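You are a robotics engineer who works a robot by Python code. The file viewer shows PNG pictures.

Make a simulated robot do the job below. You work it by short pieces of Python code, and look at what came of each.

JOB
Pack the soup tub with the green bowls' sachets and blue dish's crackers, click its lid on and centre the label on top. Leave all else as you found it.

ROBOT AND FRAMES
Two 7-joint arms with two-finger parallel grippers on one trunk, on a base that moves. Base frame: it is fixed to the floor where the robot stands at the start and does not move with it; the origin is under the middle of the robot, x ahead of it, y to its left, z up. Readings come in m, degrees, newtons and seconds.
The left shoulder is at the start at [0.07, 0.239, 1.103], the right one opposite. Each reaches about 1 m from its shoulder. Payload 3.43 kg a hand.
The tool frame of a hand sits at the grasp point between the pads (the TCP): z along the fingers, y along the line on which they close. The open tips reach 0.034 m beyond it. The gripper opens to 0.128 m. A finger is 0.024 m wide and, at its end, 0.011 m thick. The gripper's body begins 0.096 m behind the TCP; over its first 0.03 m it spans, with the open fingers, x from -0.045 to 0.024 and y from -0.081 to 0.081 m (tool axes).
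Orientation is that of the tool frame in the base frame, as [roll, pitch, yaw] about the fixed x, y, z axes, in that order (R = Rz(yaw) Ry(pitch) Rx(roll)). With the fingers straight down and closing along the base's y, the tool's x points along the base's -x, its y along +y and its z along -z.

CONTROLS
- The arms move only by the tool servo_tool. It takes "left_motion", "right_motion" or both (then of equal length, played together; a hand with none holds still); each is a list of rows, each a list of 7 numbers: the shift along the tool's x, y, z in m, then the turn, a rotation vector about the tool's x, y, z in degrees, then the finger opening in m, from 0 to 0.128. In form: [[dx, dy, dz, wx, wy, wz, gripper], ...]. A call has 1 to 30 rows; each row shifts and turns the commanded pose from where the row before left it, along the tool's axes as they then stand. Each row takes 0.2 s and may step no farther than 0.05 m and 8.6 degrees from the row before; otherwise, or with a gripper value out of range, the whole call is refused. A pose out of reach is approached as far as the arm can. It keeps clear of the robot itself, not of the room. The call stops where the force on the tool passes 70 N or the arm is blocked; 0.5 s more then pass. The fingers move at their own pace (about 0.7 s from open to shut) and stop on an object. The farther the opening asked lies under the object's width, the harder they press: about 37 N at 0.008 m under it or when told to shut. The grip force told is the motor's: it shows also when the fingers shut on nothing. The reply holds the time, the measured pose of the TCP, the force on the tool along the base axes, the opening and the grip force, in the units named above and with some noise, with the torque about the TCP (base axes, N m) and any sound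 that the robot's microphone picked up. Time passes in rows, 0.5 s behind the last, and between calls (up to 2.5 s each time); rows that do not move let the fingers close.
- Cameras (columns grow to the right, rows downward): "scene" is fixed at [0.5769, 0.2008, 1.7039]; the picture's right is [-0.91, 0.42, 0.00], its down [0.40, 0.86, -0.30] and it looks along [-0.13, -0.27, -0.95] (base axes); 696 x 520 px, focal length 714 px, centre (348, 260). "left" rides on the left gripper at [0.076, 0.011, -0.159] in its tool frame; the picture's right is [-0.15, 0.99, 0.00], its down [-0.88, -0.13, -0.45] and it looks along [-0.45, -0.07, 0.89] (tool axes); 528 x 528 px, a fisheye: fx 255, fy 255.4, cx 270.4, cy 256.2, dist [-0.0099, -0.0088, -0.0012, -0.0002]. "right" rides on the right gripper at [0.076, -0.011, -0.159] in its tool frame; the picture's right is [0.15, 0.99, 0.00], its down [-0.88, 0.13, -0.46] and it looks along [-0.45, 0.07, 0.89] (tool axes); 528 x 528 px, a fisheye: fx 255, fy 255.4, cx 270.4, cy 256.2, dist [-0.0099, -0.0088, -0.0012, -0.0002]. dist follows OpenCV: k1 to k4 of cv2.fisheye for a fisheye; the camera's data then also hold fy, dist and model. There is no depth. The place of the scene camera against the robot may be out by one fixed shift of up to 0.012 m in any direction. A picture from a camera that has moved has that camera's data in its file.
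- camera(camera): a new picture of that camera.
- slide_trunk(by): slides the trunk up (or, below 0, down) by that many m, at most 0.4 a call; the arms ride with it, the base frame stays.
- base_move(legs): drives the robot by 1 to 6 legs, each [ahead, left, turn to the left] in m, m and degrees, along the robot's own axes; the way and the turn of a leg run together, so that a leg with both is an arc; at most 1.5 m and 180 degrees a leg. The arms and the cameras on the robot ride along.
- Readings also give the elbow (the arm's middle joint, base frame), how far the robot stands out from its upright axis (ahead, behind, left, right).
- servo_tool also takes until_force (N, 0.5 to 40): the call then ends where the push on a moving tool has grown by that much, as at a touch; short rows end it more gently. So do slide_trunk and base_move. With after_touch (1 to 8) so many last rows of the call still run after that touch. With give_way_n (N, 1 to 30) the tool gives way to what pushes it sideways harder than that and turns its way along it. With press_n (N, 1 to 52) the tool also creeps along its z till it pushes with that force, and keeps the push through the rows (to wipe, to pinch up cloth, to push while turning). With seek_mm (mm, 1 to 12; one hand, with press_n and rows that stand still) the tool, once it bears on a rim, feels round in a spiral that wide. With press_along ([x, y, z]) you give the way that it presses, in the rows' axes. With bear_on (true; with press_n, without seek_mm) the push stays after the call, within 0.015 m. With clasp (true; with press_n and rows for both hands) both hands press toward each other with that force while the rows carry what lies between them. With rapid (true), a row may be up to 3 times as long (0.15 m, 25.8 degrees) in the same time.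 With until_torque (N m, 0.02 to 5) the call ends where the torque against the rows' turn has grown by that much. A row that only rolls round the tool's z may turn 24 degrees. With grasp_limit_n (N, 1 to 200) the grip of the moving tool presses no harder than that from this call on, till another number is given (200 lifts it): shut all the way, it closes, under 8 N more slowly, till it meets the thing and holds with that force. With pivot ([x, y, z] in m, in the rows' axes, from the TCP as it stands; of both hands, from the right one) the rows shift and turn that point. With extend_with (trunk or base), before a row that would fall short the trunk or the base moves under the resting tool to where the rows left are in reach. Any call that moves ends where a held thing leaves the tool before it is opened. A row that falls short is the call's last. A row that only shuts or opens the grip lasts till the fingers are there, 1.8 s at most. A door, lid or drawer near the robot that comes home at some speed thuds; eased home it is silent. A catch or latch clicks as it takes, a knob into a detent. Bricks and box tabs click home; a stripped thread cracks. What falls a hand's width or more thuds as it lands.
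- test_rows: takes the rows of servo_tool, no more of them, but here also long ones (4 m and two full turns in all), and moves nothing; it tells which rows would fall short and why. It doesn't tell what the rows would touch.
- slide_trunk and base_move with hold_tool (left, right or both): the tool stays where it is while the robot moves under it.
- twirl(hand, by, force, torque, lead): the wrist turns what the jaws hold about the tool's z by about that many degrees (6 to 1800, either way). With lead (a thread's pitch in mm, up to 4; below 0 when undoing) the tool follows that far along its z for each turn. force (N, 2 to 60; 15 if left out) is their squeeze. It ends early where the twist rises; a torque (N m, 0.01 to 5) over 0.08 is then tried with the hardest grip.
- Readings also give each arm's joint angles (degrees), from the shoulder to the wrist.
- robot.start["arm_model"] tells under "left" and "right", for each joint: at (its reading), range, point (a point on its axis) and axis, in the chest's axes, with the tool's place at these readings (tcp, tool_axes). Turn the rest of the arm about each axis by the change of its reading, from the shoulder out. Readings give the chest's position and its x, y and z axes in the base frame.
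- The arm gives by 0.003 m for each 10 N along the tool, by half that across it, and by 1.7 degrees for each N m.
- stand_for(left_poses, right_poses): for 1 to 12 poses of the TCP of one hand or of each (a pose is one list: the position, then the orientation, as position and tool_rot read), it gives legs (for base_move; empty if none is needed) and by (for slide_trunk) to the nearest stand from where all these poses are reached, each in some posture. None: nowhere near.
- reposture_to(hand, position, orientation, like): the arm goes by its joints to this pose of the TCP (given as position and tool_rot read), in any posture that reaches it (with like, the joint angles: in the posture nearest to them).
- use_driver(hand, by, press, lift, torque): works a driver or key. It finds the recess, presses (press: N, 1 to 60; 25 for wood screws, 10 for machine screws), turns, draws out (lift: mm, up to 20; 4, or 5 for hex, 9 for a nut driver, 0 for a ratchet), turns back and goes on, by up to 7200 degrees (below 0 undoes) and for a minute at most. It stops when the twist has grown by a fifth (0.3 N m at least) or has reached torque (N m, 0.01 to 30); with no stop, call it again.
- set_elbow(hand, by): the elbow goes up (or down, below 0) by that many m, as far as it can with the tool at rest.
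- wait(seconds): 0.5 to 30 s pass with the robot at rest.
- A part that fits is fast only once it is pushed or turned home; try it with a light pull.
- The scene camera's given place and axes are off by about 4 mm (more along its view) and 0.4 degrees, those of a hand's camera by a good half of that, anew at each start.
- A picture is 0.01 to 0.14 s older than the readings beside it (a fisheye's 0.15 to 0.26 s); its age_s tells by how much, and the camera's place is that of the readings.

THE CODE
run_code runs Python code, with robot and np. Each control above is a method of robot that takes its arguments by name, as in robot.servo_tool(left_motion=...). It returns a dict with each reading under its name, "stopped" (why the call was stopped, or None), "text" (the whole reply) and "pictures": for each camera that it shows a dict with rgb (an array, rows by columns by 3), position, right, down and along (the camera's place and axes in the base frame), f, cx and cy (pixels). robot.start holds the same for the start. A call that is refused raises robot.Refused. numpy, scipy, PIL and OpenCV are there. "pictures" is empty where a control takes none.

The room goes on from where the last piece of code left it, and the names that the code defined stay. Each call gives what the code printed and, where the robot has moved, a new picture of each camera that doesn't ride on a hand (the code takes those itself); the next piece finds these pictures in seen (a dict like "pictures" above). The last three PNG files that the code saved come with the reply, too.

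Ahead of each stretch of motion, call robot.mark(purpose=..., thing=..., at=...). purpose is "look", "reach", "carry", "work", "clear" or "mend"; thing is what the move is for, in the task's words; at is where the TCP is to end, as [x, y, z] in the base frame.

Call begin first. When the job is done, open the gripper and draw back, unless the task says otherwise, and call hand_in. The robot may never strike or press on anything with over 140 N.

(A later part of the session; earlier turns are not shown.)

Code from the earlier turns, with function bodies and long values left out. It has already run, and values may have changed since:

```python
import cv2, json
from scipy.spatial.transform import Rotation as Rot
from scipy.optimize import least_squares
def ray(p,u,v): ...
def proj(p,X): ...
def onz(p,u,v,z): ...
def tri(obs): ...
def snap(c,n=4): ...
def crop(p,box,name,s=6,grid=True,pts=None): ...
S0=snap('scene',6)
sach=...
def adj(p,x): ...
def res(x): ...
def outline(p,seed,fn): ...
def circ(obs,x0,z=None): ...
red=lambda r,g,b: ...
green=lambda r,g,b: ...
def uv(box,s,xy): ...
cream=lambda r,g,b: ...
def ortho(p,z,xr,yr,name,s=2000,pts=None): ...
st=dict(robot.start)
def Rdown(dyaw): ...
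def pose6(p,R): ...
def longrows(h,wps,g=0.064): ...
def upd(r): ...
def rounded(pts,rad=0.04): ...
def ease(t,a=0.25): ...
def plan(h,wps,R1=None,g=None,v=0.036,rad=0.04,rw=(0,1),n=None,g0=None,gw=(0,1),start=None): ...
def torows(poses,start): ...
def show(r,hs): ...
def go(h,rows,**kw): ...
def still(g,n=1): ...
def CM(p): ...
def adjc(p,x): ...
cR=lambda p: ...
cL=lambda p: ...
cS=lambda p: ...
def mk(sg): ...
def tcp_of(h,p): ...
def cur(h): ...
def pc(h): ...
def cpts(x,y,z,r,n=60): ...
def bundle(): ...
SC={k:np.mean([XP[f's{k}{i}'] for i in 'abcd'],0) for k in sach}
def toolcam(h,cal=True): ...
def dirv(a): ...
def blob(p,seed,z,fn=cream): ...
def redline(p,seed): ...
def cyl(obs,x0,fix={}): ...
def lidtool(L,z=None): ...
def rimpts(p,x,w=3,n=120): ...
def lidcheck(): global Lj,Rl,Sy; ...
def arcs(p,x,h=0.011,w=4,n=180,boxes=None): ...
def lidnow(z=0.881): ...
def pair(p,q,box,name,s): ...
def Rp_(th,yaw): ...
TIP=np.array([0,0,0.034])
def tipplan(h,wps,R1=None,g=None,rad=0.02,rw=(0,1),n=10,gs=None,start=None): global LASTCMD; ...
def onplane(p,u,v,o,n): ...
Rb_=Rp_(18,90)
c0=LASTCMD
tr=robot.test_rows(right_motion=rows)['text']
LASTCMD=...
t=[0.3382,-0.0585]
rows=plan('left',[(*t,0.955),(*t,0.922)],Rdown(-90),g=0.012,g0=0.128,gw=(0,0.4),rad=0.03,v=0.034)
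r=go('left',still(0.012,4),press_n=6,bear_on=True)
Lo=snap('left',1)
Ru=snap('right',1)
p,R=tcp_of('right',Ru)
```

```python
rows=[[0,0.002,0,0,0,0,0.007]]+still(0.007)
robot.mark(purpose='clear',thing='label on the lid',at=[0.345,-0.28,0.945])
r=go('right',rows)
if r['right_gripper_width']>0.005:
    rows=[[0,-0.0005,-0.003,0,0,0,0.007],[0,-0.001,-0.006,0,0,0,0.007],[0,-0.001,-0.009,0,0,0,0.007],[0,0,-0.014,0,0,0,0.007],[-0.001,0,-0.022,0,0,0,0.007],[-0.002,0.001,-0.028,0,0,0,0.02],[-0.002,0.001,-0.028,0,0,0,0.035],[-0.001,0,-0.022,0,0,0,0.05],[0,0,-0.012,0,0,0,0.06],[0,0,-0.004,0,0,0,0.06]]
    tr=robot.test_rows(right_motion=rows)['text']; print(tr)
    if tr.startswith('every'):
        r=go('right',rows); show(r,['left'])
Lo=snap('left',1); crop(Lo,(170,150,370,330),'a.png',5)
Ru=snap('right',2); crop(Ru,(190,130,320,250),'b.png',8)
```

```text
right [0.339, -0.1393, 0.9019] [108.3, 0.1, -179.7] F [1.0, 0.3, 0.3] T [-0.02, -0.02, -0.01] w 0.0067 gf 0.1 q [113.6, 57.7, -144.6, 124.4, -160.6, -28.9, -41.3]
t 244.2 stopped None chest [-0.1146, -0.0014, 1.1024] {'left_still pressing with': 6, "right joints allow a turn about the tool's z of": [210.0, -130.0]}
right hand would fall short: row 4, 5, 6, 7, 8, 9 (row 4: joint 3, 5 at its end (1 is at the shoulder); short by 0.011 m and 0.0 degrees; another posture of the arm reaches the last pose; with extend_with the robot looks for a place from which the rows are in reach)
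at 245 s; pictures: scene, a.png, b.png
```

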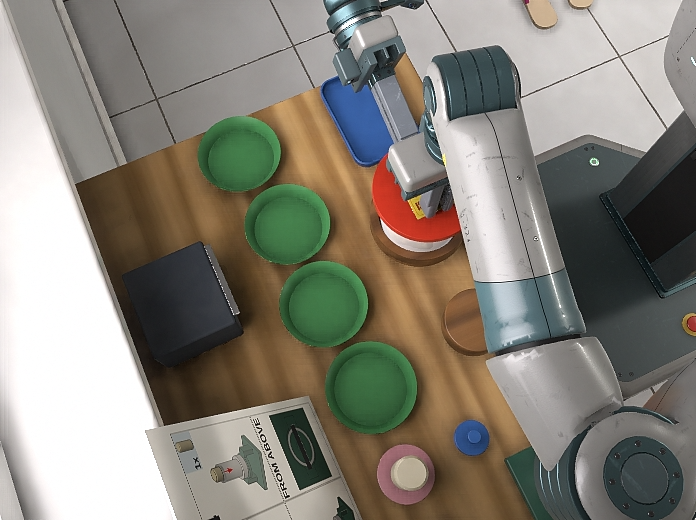

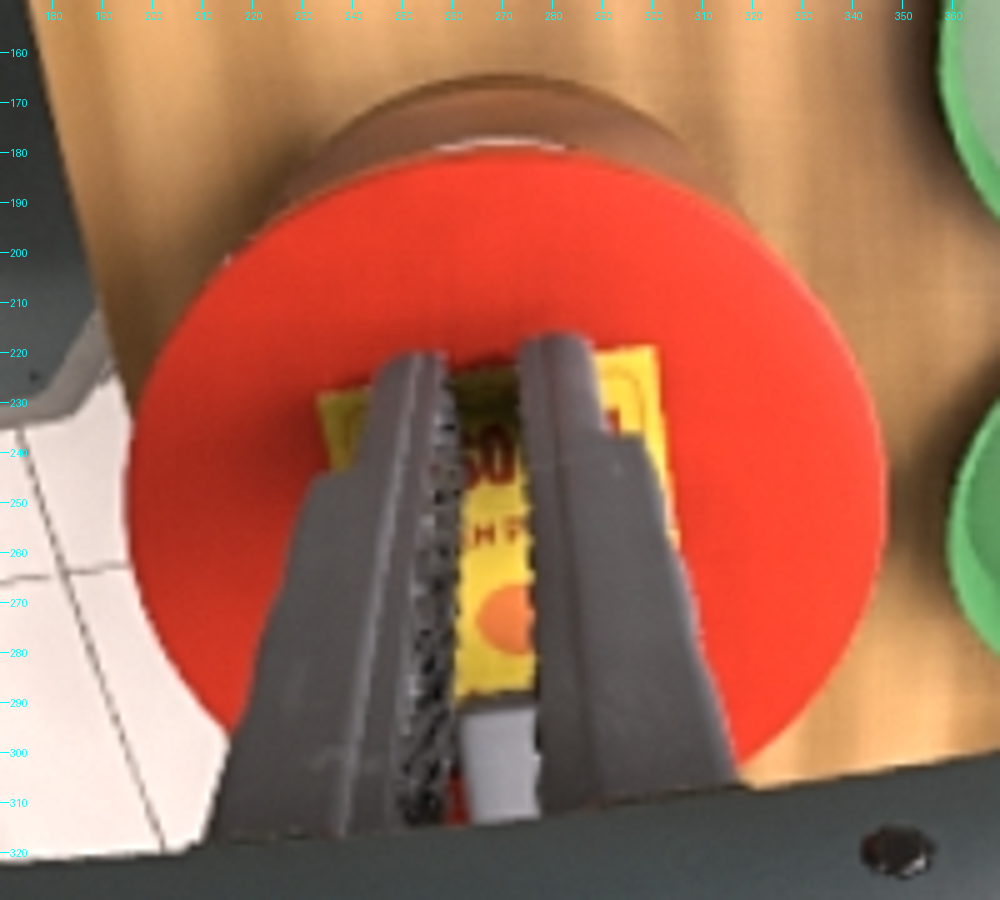

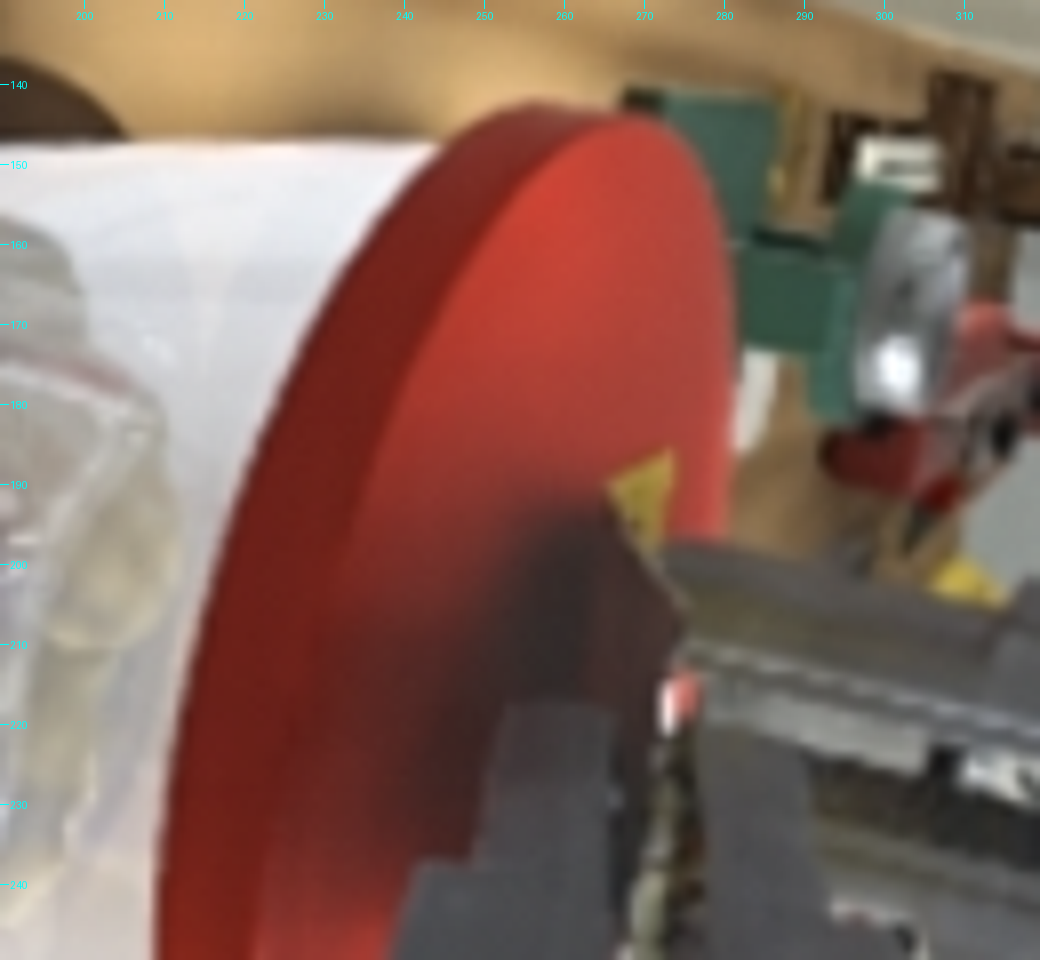

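```python
AM=robot.start['arm_model']['right']
def fk(q):
    Rm=np.eye(3);t=np.zeros(3)
    for a,pt,q0,qi in zip(AM['axis'],AM['point'],AM['at'],q):
        Ri=Rot.from_rotvec(np.array(a)*np.radians(qi-q0)).as_matrix(); pt=np.array(pt)
        t=t+Rm@(pt-Ri@pt); Rm=Rm@Ri
    C=np.array(st['chest axes']).T
    return np.array(st['chest position'])+C@(Rm@np.array(AM['tcp'])+t),Rot.from_matrix(C@Rm@np.array(AM['tool_axes']).T)
q0=np.array(st['right_joint angles']); p0,R0_=fk(q0); print(p0,R0_.as_euler('xyz',degrees=True))
def follow(rows,q):
    p,R=fk(q); out=[]
    for r in rows:
        p=p+R.apply(r[:3]); R=R*Rot.from_rotvec(r[3:6],degrees=True); qp=q
        def f(q):
            a,B=fk(q); return np.r_[(a-p)*1000,(B*R.inv()).as_rotvec(degrees=True)*3,(q-qp)*0.02]
        q=least_squares(f,q).x; out.append(q.round(0))
    return np.array(out)
base=[[0,-0.0005,-0.003],[0,-0.0015,-0.006],[0,-0.002,-0.009],[0,-0.002,-0.014],[0,-0.002,-0.022],[0,-0.002,-0.028],[0,-0.002,-0.028],[0,-0.001,-0.022],[0,0,-0.012],[0,0,-0.004]]
gs=[0.007]*5+[0.02,0.035,0.05,0.06,0.06]
def mkrows(wx,wy,wz): return [[*b,wx*-b[2]/0.148,wy*-b[2]/0.148,wz*-b[2]/0.148,g] for b,g in zip(base,gs)]
for w in [(0,0,0),(15,0,0),(-10,0,0),(0,-15,0),(0,15,0)]:
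    Q=follow(mkrows(*w),q0); print(w,Q[3],Q[-1])
```

```text
[ 0.33466397 -0.13856784  0.90488448] [ 108.14455217    0.28741551 -179.79885157]
(0, 0, 0) [ 118.   60. -150.  123. -164.  -34.  -39.] [ 136.   69. -165.  114. -175.  -52.  -29.]
(15, 0, 0) [ 122.   59. -152.  124. -165.  -32.  -37.] [ 150.   57. -177.  119. -176.  -45.  -25.]
(-10, 0, 0) [ 116.   61. -148.  122. -163.  -35.  -40.] [ 122.   72. -154.  110. -170.  -58.  -36.]
(0, -15, 0) [ 118.   62. -149.  125. -163.  -30.  -40.] [ 160.   78. -187.  126. -175.  -34.  -31.]
(0, 15, 0) [ 118.   58. -150.  120. -165.  -38.  -38.] [ 125.   58. -157.  102. -174.  -70.  -31.]
at 245 s; pictures: none, as the robot has not moved
```

```python
lo=np.array([r[0] for r in AM['range']])+1.5; hi=np.array([r[1] for r in AM['range']])-1.5
def follow(rows,q):
    p,R=fk(q); out=[]
    for r in rows:
        p=p+R.apply(r[:3]); R=R*Rot.from_rotvec(r[3:6],degrees=True); qp=q
        def f(q):
            a,B=fk(q); return np.r_[(a-p)*1000,(B*R.inv()).as_rotvec(degrees=True)*3,(q-qp)*0.02]
        s=least_squares(f,np.clip(q,lo+1e-3,hi-1e-3),bounds=(lo,hi)); q=s.x; out.append(np.r_[q.round(0),np.linalg.norm(s.fun[:6]).round(1)])
    return np.array(out)
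c0=cur('right'); tp=c0[0]+c0[1].apply(TIP); print(tp)
cands={}
for th,yaw,dx,dz in [(18,90,0,0.005),(10,90,0,0.01),(8,90,0.04,0.015),(10,75,0.06,0.015),(5,90,0,0.02)]:
    rows=tipplan('right',[tp+[0,-0.05,0.004],tp+[dx,-0.14,dz]],Rp_(th,yaw),gs=[0.007]*7+[0.02,0.035,0.05],n=11,rad=0.02,start=c0)
    Q=follow(rows,q0); print(th,yaw,dx,dz,Q[:,-1].max(),Q[4],Q[-1]); cands[(th,yaw,dx,dz)]=rows
    print(robot.test_rows(right_motion=rows)['text'])
```

```text
[ 0.33794472 -0.10723714  0.89229636]
18 90 0 0.005 48.4 [ 112.    65.  -145.   120.  -162.   -38.   -43.    22.3] [ 109.    72.  -145.   110.  -162.   -54.   -45.    48.4]
right hand would fall short: row 3, 4, 5, 6, 7, 8, 9, 10 (row 3: joint 3, 5 at its end (1 is at the shoulder); short by 0.006 m and 0.0 degrees; another posture of the arm reaches the last pose; with extend_with the robot looks for a place from which the rows are in reach)
10 90 0 0.01 28.0 [ 112.    65.  -145.   119.  -162.   -41.   -43.    13.7] [ 108.   71. -145.  109. -162.  -59.  -45.   28.]
right hand would fall short: row 4, 5, 6, 7, 8, 9 (row 4: joint 3, 5 at its end (1 is at the shoulder); short by 0.01 m and 0.0 degrees; another posture of the arm reaches the last pose; with extend_with the robot looks for a place from which the rows are in reach)
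8 90 0.04 0.015 13.9 [ 112.    65.  -145.   118.  -162.   -42.   -43.    11.2] [ 110.    67.  -145.   103.  -162.   -61.   -42.    11.3]
right hand would fall short: row 4, 5, 7 (row 4: joint 3, 5 at its end (1 is at the shoulder); short by 0.009 m and 0.0 degrees; another posture of the arm reaches the last pose; with extend_with the robot looks for a place from which the rows are in reach)
10 75 0.06 0.015 7.8 [ 113.    69.  -145.   122.  -162.   -34.   -42.     7.5] [ 114.    75.  -145.   113.  -162.   -41.   -39.     3.3]
right hand would fall short: row 5 (row 5: joint 3, 5 at its end (1 is at the shoulder); short by 0.011 m and 1.0 degrees; another posture of the arm reaches the last pose; with extend_with the robot looks for a place from which the rows are in reach)
5 90 0 0.02 17.1 [ 111.    66.  -145.   118.  -162.   -42.   -43.     8.6] [ 108.    72.  -145.   108.  -162.   -61.   -44.    16.1]
right hand would fall short: row 5, 6, 7, 8 (row 5: joint 3, 5 at its end (1 is at the shoulder); short by 0.01 m and 0.0 degrees; another posture of the arm reaches the last pose; with extend_with the robot looks for a place from which the rows are in reach)
at 249 s; pictures: scene
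```

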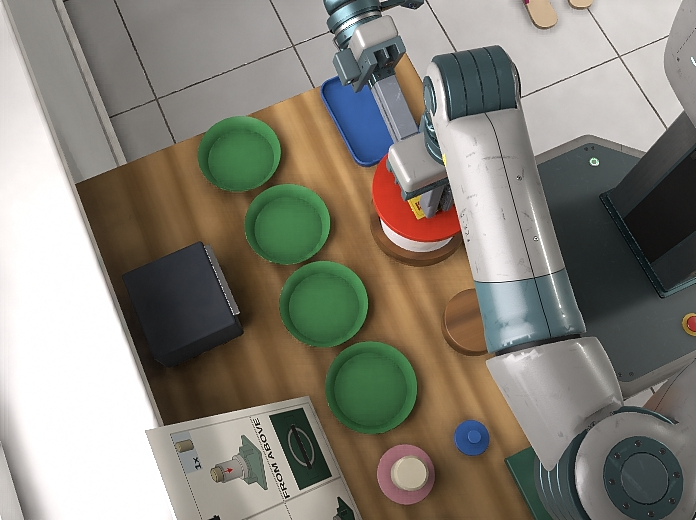

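```python
best=None
for th,yaw,dx,dy,rwe in [(9,85,0.08,-0.11,0.5),(8,80,0.09,-0.11,0.5),(10,85,0.11,-0.10,0.45),(7,85,0.08,-0.11,0.55)]:
    rows=tipplan('right',[tp+[0,-0.03,0.005],tp+[dx,dy,0.015]],Rp_(th,yaw),gs=[0.007]*7+[0.02,0.035,0.05],n=13,rad=0.012,rw=(0,rwe),start=c0)
    Q=follow(rows,q0); print(th,yaw,dx,Q[:,-1],Q[-1])
    if best is None and Q[:,-1].max()<1.5: best=(rows,LASTCMD)
if best:
    tr=robot.test_rows(right_motion=best[0])['text']; print(tr)
    if tr.startswith('every'):
        robot.mark(purpose='clear',thing='label on the lid',at=[float(v) for v in best[1][0]])
        r=go('right',best[0]); show(r,['left'])
        Lo=snap('left',1); crop(Lo,(170,150,370,330),'a.png',5)
        Ru=snap('right',2); u=proj(cR(Ru),[0.338,-0.09,0.86]).astype(int); crop(Ru,(u[0]-80,u[1]-70,u[0]+50,u[1]+70),'b.png',7)
```

```text
9 85 0.08 [0. 0. 0. 0. 0. 0. 0. 0. 0. 0. 0. 0. 0.] [ 111.   64. -144.  105. -160.  -52.  -40.    0.]
8 80 0.09 [0. 0. 0. 0. 0. 0. 0. 0. 0. 0. 0. 0. 0.] [ 109.   66. -141.  107. -158.  -47.  -41.    0.]
10 85 0.11 [0. 0. 0. 0. 0. 0. 0. 0. 0. 0. 0. 0. 0.] [ 109.   60. -142.  100. -159.  -52.  -39.    0.]
7 85 0.08 [0. 0. 0. 0. 0. 0. 0. 0. 0. 0. 0. 0. 0.] [ 108.   64. -142.  104. -159.  -53.  -41.    0.]
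every row is in reach
right [0.4157, -0.2503, 0.9131] [99.0, 0.1, 175.1] F [0.4, -0.3, -0.4] T [-0.01, 0.0, 0.01] w 0.0497 gf 0.1 q [110.0, 64.2, -142.8, 104.7, -161.3, -51.5, -38.9]
t 254.8 stopped None chest [-0.1145, -0.0017, 1.1024] {'left_still pressing with': 6, "right joints allow a turn about the tool's z of": [210.0, -130.0]}
left [0.3372, -0.0636, 0.909] [179.8, 0.0, 89.9] F [1.8, 1.5, 6.2] T [0.03, 0.0, -0.05] w 0.0115 gf 0.1 q [92.3, 8.7, -85.3, 111.8, 93.7, -93.8, 13.2]
t 254.8 stopped None chest [-0.1145, -0.0017, 1.1024] {'left_still pressing with': 6, "right joints allow a turn about the tool's z of": [210.0, -130.0]}
at 255 s; pictures: scene, a.png, b.png
```

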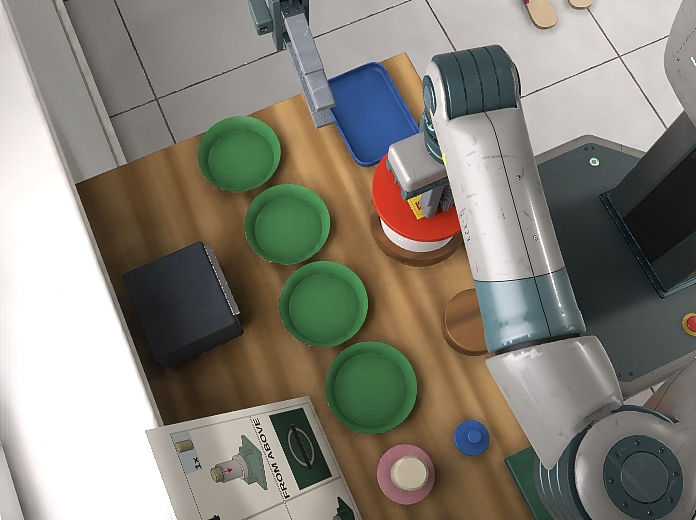

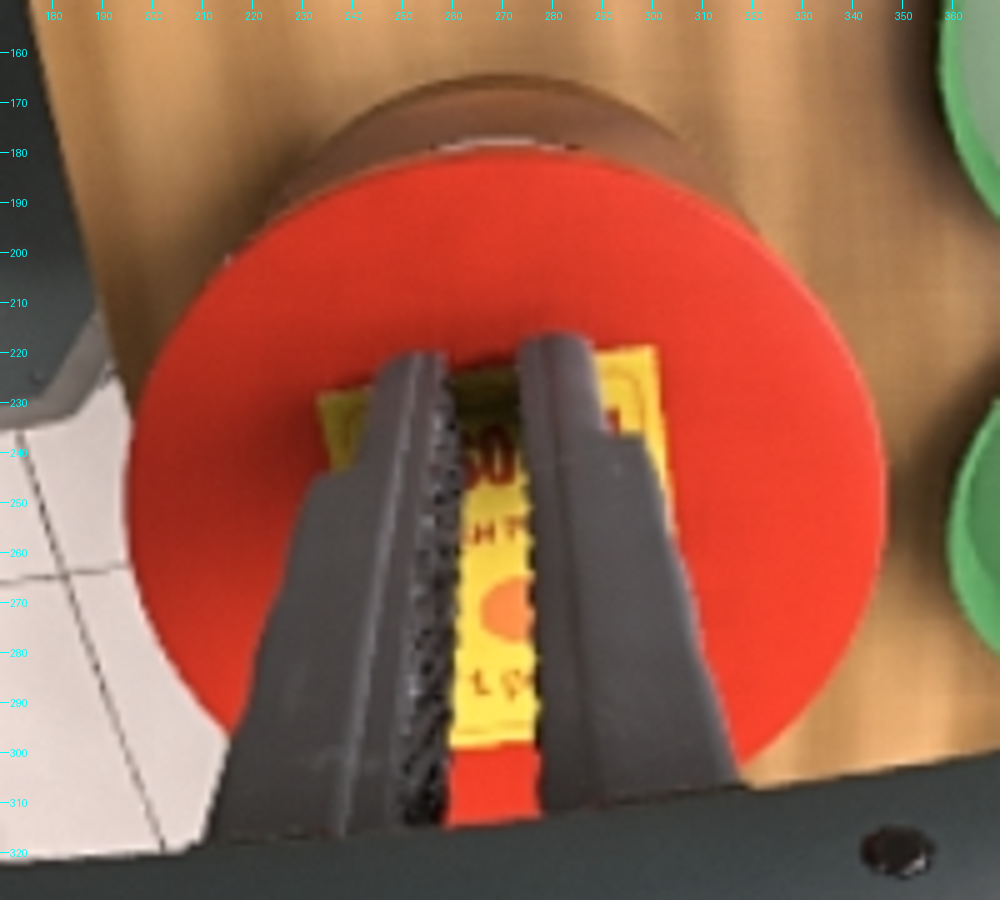

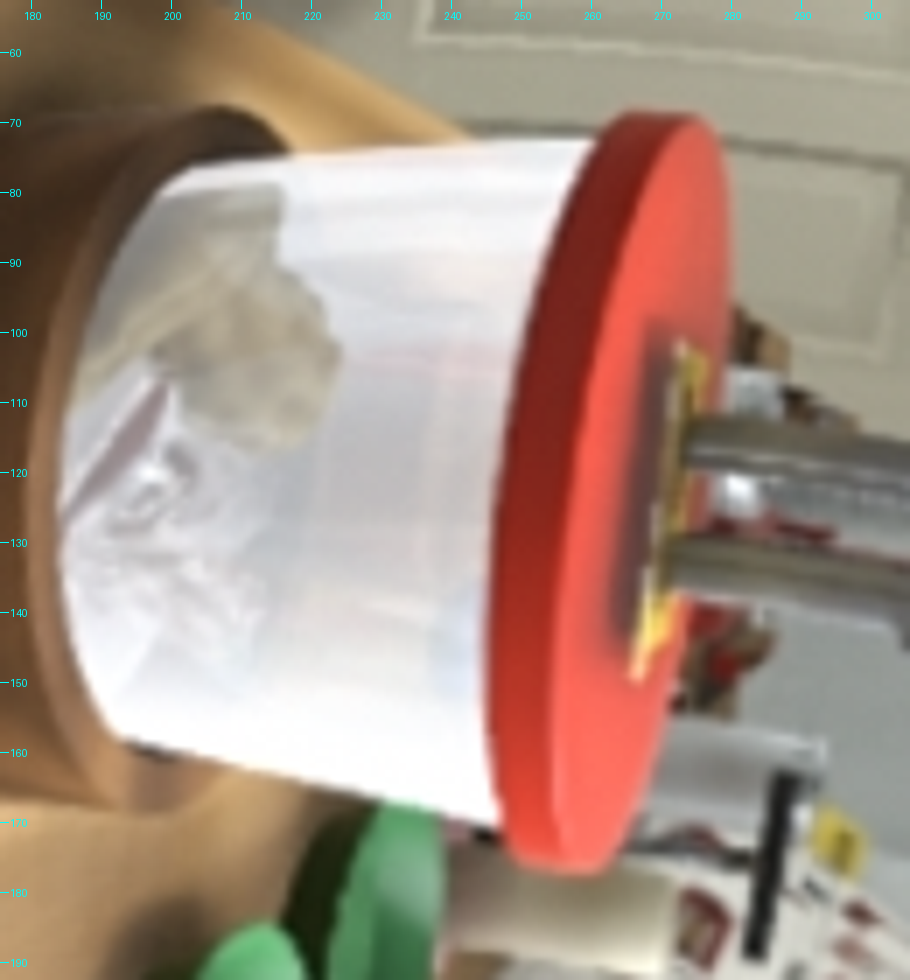

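```python
robot.mark(purpose='work',thing='press the label flat on the lid',at=[0.338,-0.091,0.909])
r=go('left',[[0,0,-0.005,0,0,0,0.012],[-0.003,0,-0.007,0,0,0,0.012],[-0.012,0,-0.002,0,0,0,0.016],[-0.012,0,0.002,0,0,0,0.016]]); pc('left')
def labview():
    global Lo,Ru
    Lo=snap('left',2); crop(Lo,(170,130,370,310),'a.png',5)
    Ru=snap('right',2); crop(Ru,(230,60,300,185),'b.png',9)
labview()
```

```text
left [0.3392, -0.0928, 0.9197] [-179.9, -0.2, 89.9] F [-0.3, -0.4, -0.4] T [0.0, -0.01, -0.01] w 0.0155 gf 0.0 q [93.1, 4.8, -84.7, 107.8, 94.6, -94.3, 13.2]
t 256.8 stopped None chest [-0.1143, -0.0019, 1.1024] {"left joints allow a turn about the tool's z of": [180.0, -160.0]}
left pose [ 0.3388 -0.093   0.918 ] [-179.94   -0.06   90.02]
at 258 s; pictures: scene, a.png, b.png
```

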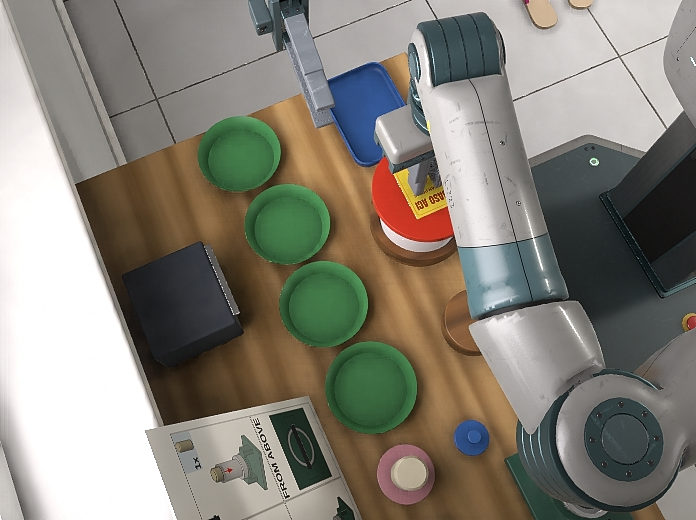

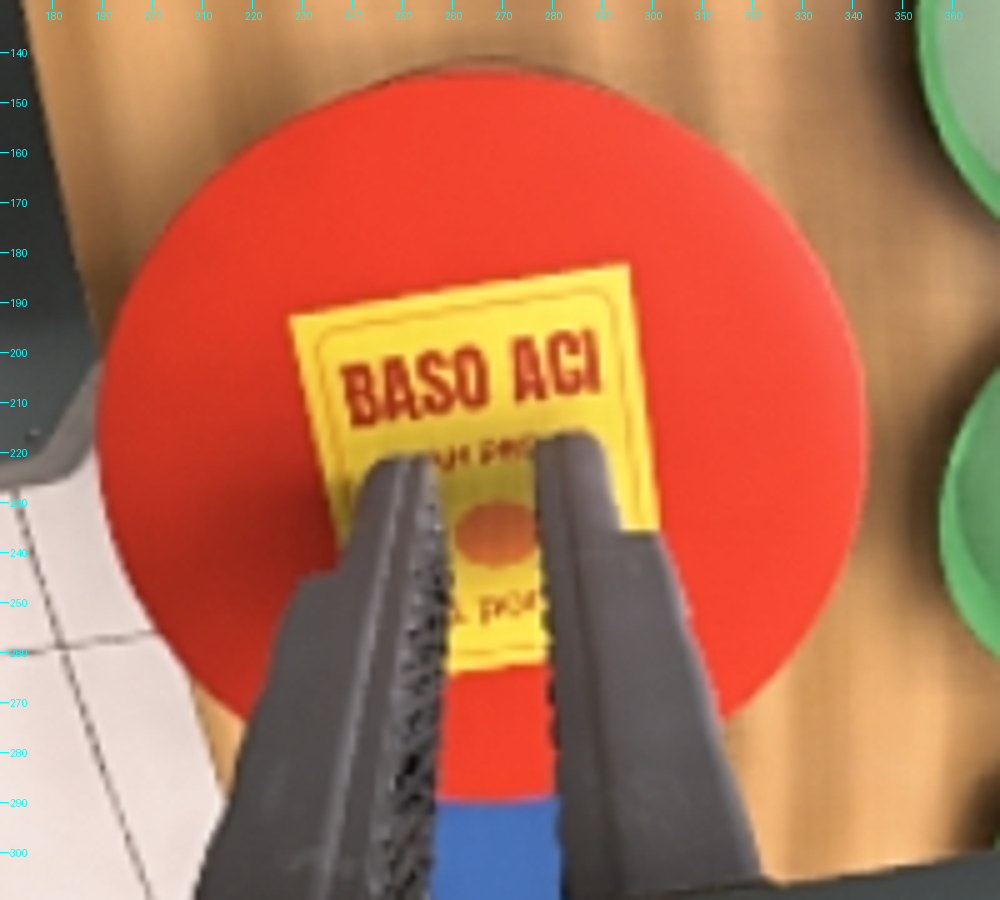

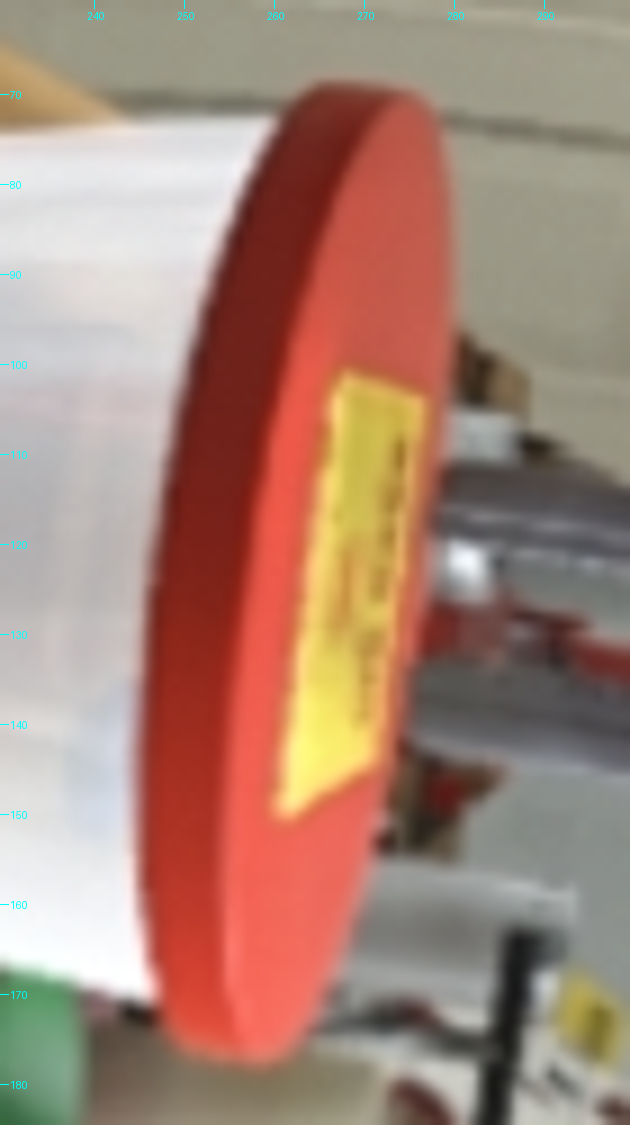

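```python
x=[0.3385,-0.09,0.875,0.0677,0.006]
lf,e=cyl([(cL(Lo),arcs(cL(Lo),x,h=0.006))],x,{3:0.0677,4:0.006}); print(lf,e)
Q=np.array([onz(cL(Lo),*q,lf[2]+0.001) for q in uv((170,130),5,[(289,316),(629,263),(497,667)])]); print(Q)
cen=np.array([(Q[0,0]+Q[1,0])/2,((Q[0,1]+Q[1,1])/2+Q[2,1])/2]); print('offset',cen-lf[:2])
if np.linalg.norm(cen-lf[:2])<0.003:
    robot.mark(purpose='work',thing='press the label flat on the lid',at=[0.338,-0.091,0.909])
    r=go('left',[[0.002,0,0.004,0,0,0,0.016]]+still(0.016,9),press_n=10); pc('left')
    robot.mark(purpose='work',thing='press the label flat on the lid',at=[0.338,-0.115,0.909])
    r=go('left',[[0,0,-0.005,0,0,0,0.016],[-0.003,0,-0.005,0,0,0,0.016],[-0.011,0,-0.001,0,0,0,0.016],[-0.010,0,0.004,0,0,0,0.016]]); pc('left')
    r=go('left',still(0.016,9),press_n=10); pc('left')
    labview()
```

```text
[ 0.337  -0.0908  0.872   0.0677  0.006 ] 9e-05
[[ 0.30998309 -0.0582895   0.873     ]
 [ 0.36616972 -0.05791847  0.873     ]
 [ 0.33416228 -0.12787363  0.873     ]]
offset [ 0.00107641 -0.0021888 ]
left [0.3388, -0.0906, 0.9107] [-180.0, -0.2, 89.9] F [-0.9, 1.8, 10.0] T [0.04, 0.02, -0.02] w 0.0154 gf 0.1 q [92.3, 5.1, -85.4, 108.1, 93.5, -93.9, 13.2]
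t 259.9 stopped None chest [-0.1148, -0.0022, 1.102] {'left_mean force': [-0.12, 1.13, 8.95], 'right_mean force': [-0.05, -0.05, 0.07], "left joints allow a turn about the tool's z of": [180.0, -160.0]}
left pose [ 0.3385 -0.0907  0.9091] [179.91  -0.01  90.02]
left [0.3392, -0.1139, 0.9116] [-179.9, -0.2, 90.0] F [0.0, 0.2, -0.4] T [0.02, 0.0, -0.01] w 0.0155 gf 0.0 q [92.5, 2.0, -85.2, 104.9, 93.6, -94.1, 13.1]
t 261.3 stopped None chest [-0.1138, -0.0021, 1.104] {"left joints allow a turn about the tool's z of": [180.0, -160.0]}
left pose [ 0.3397 -0.1144  0.9123] [-179.94   -0.03   90.04]
left [0.3387, -0.1164, 0.9099] [-180.0, -0.1, 89.9] F [-1.7, 0.0, 9.5] T [0.02, 0.0, 0.0] w 0.0154 gf 0.0 q [92.2, 1.9, -85.4, 104.8, 93.2, -93.9, 13.0]
t 263.6 stopped None chest [-0.1151, -0.0023, 1.1023] {'left_mean force': [-0.97, -0.05, 8.59], 'right_mean force': [0.06, 0.19, -0.01], "left joints allow a turn about the tool's z of": [180.0, -160.0]}
left pose [ 0.3385 -0.1152  0.9098] [-179.89    0.07   89.97]
at 264 s; pictures: scene, a.png, b.png
```

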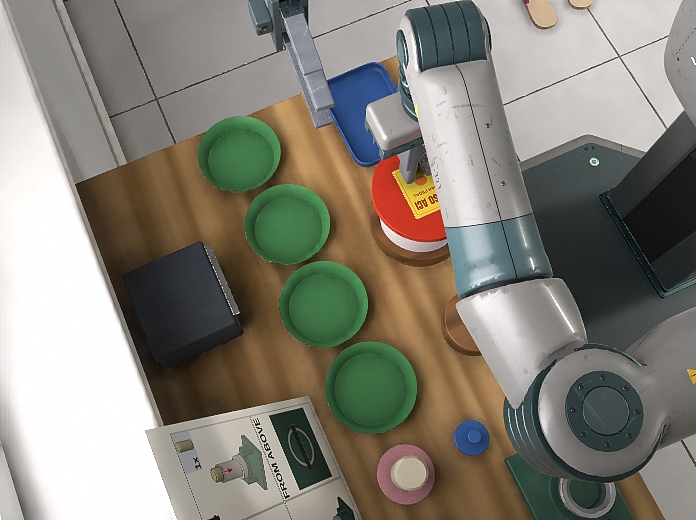

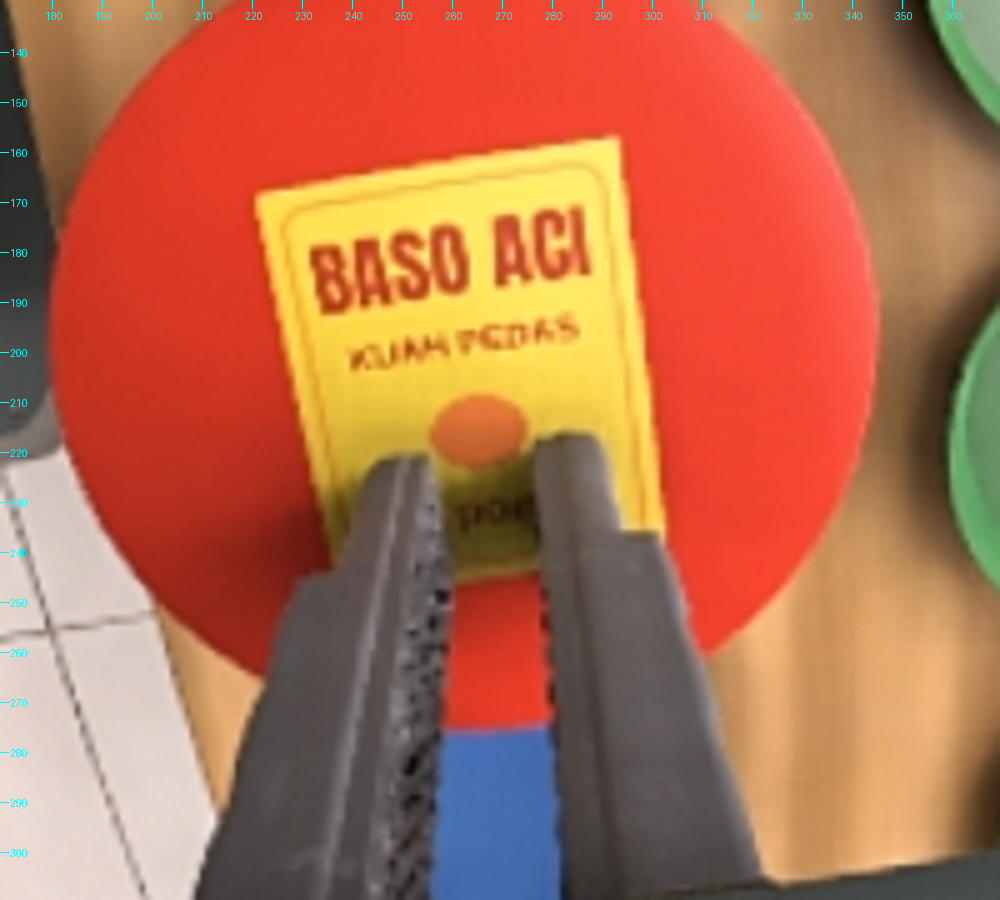

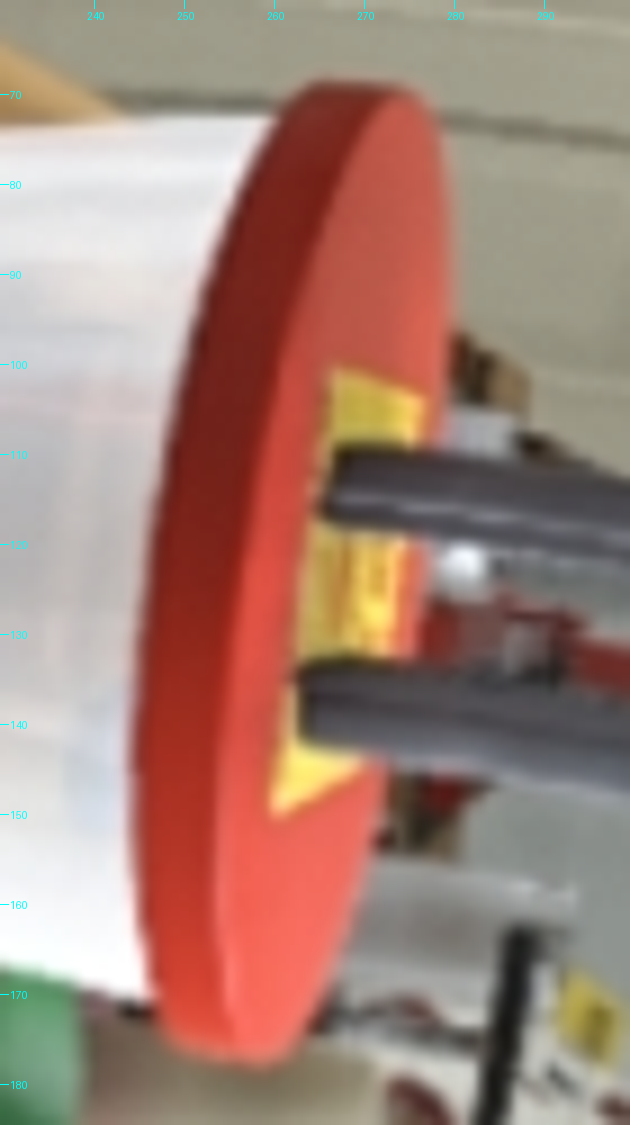

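```python
p,R=cur('left'); t=[0.37,0.17,0.98]
rows=plan('left',[(p[0],p[1],0.975),t],Rdown(-90),g=0.128,g0=0.016,gw=(0.3,0.7),rad=0.04)
robot.mark(purpose='clear',thing='the closed, labelled soup tub',at=t)
r=go('left',rows)
SF=snap('scene',3); crop(SF,(355,120,495,275),'c.png',6)
Ru=snap('right',1); crop(Ru,(165,50,300,195),'b.png',7); crop(Ru,(0,0,528,528),'a.png',2)
x=[0.3385,-0.089,0.875,0.0677,0.011]
lf,e=cyl([(cS(SF),arcs(cS(SF),x))],x,{2:0.875,4:0.010}); print('lid',lf)
c=outline(SF,(425,190),lambda r,g,b:(g>125)&(b<150)&(r>150)&(g>r*0.6)); X=np.array([onz(cS(SF),*q,0.876) for q in c]); rr=cv2.minAreaRect((X[:,:2]*1000).astype(np.float32)); print(rr,'offset mm',np.array(rr[0])-lf[:2]*1000)
for k,v in sach.items():
    a=[circ([(cS(S),outline(S,np.mean(v[0],0),green)[::6])],[*SC[k][:2],0.777,0.059],0.777)[0] for S in (S0,SF)]; print('bowl',k,(a[1]-a[0]).round(4))
```

```text
left [0.3712, 0.1693, 0.9781] [179.9, -0.1, 89.8] F [0.2, 0.3, -0.3] T [0.0, 0.04, -0.02] w 0.1258 gf 0.1 q [96.3, 40.5, -78.8, 121.9, 102.1, -100.3, -7.2]
t 270.4 stopped None chest [-0.1148, -0.0014, 1.1032] {"left joints allow a turn about the tool's z of": [160.0, -180.0]}
lid [ 0.3384 -0.0893  0.875   0.068   0.01  ]
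((340.1799011230469, -91.12290954589844), (57.692596435546875, 70.94827270507812), 0.24598613381385803) offset mm [ 1.77990112 -1.82290955]
bowl 1 [ 0.0115 -0.0017  0.      0.0001]
bowl 2 [ 0.0001  0.0006  0.     -0.0001]
bowl 3 [ 0.0006 -0.0006  0.      0.    ]
bowl 4 [-0.0001  0.      0.      0.0001]
at 271 s; pictures: scene, c.png, b.png, a.png
```

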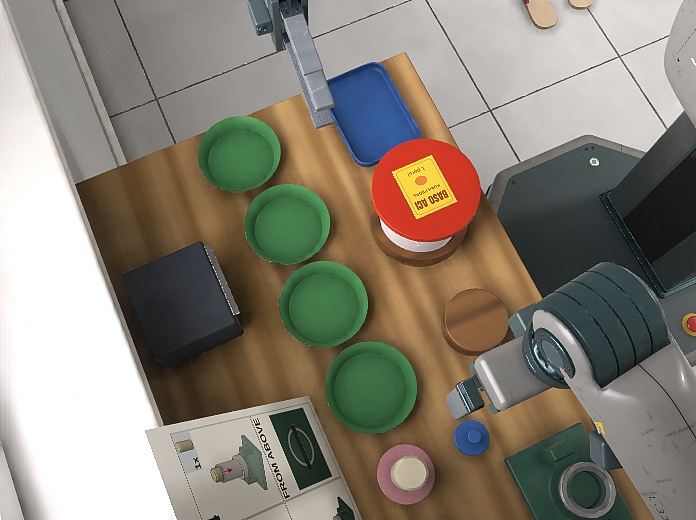

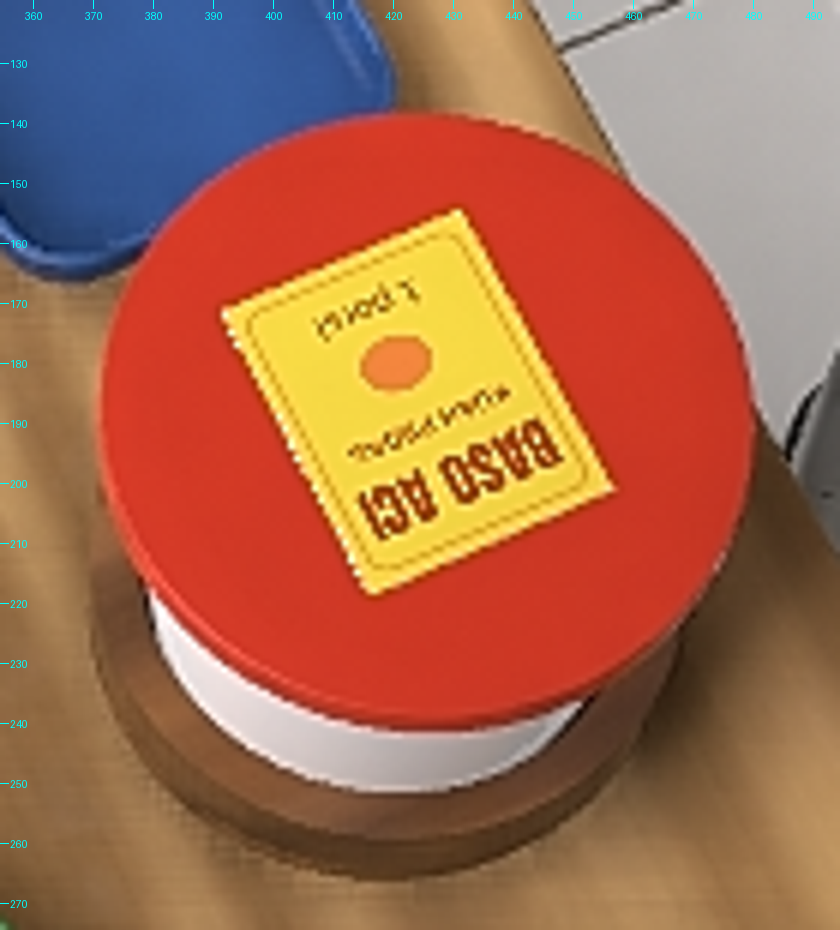

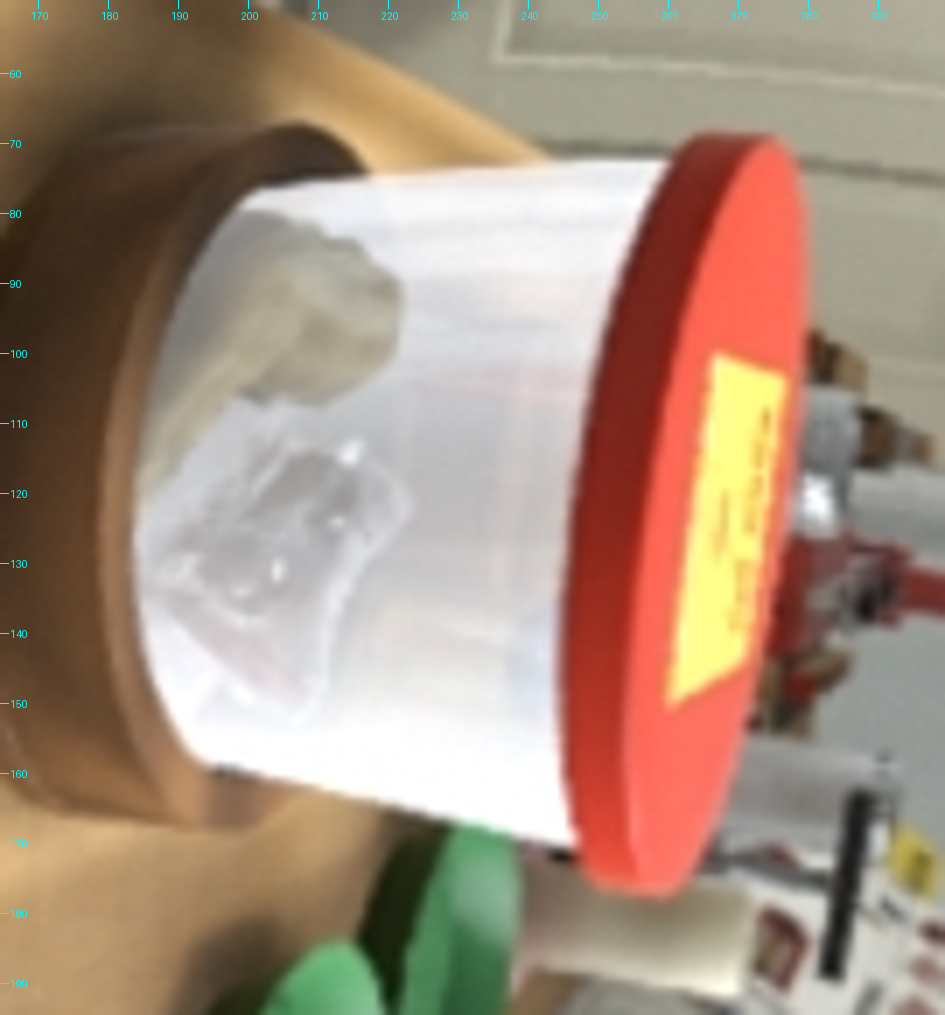

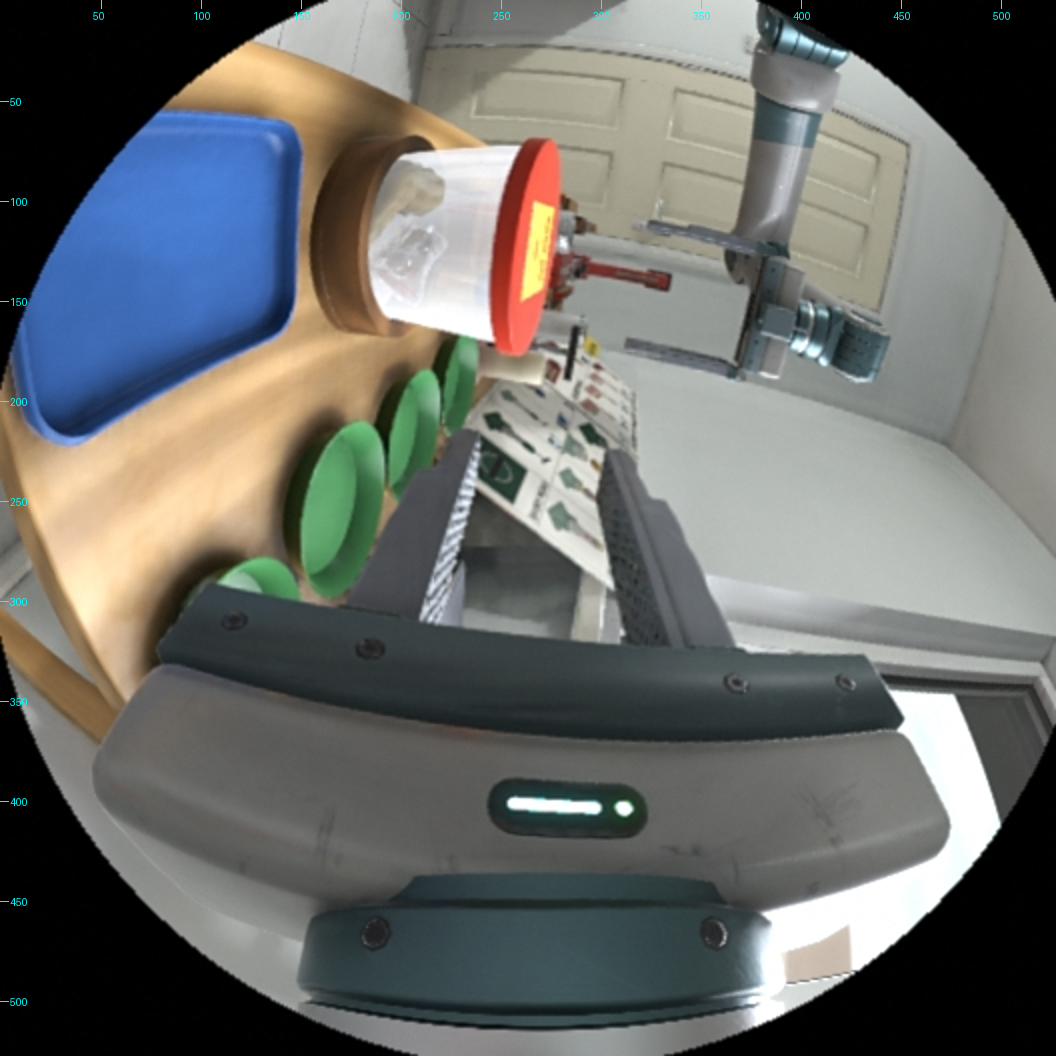

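```python
LF=snap('left',1); crop(LF,(0,0,528,528),'a.png',2,grid=False)
SF=snap('scene',1); crop(SF,(0,0,696,520),'b.png',2,grid=False)
Ru=snap('right',1); crop(Ru,(165,50,300,195),'c.png',6)
```

```text
at 275 s; pictures: a.png, b.png, c.png
```

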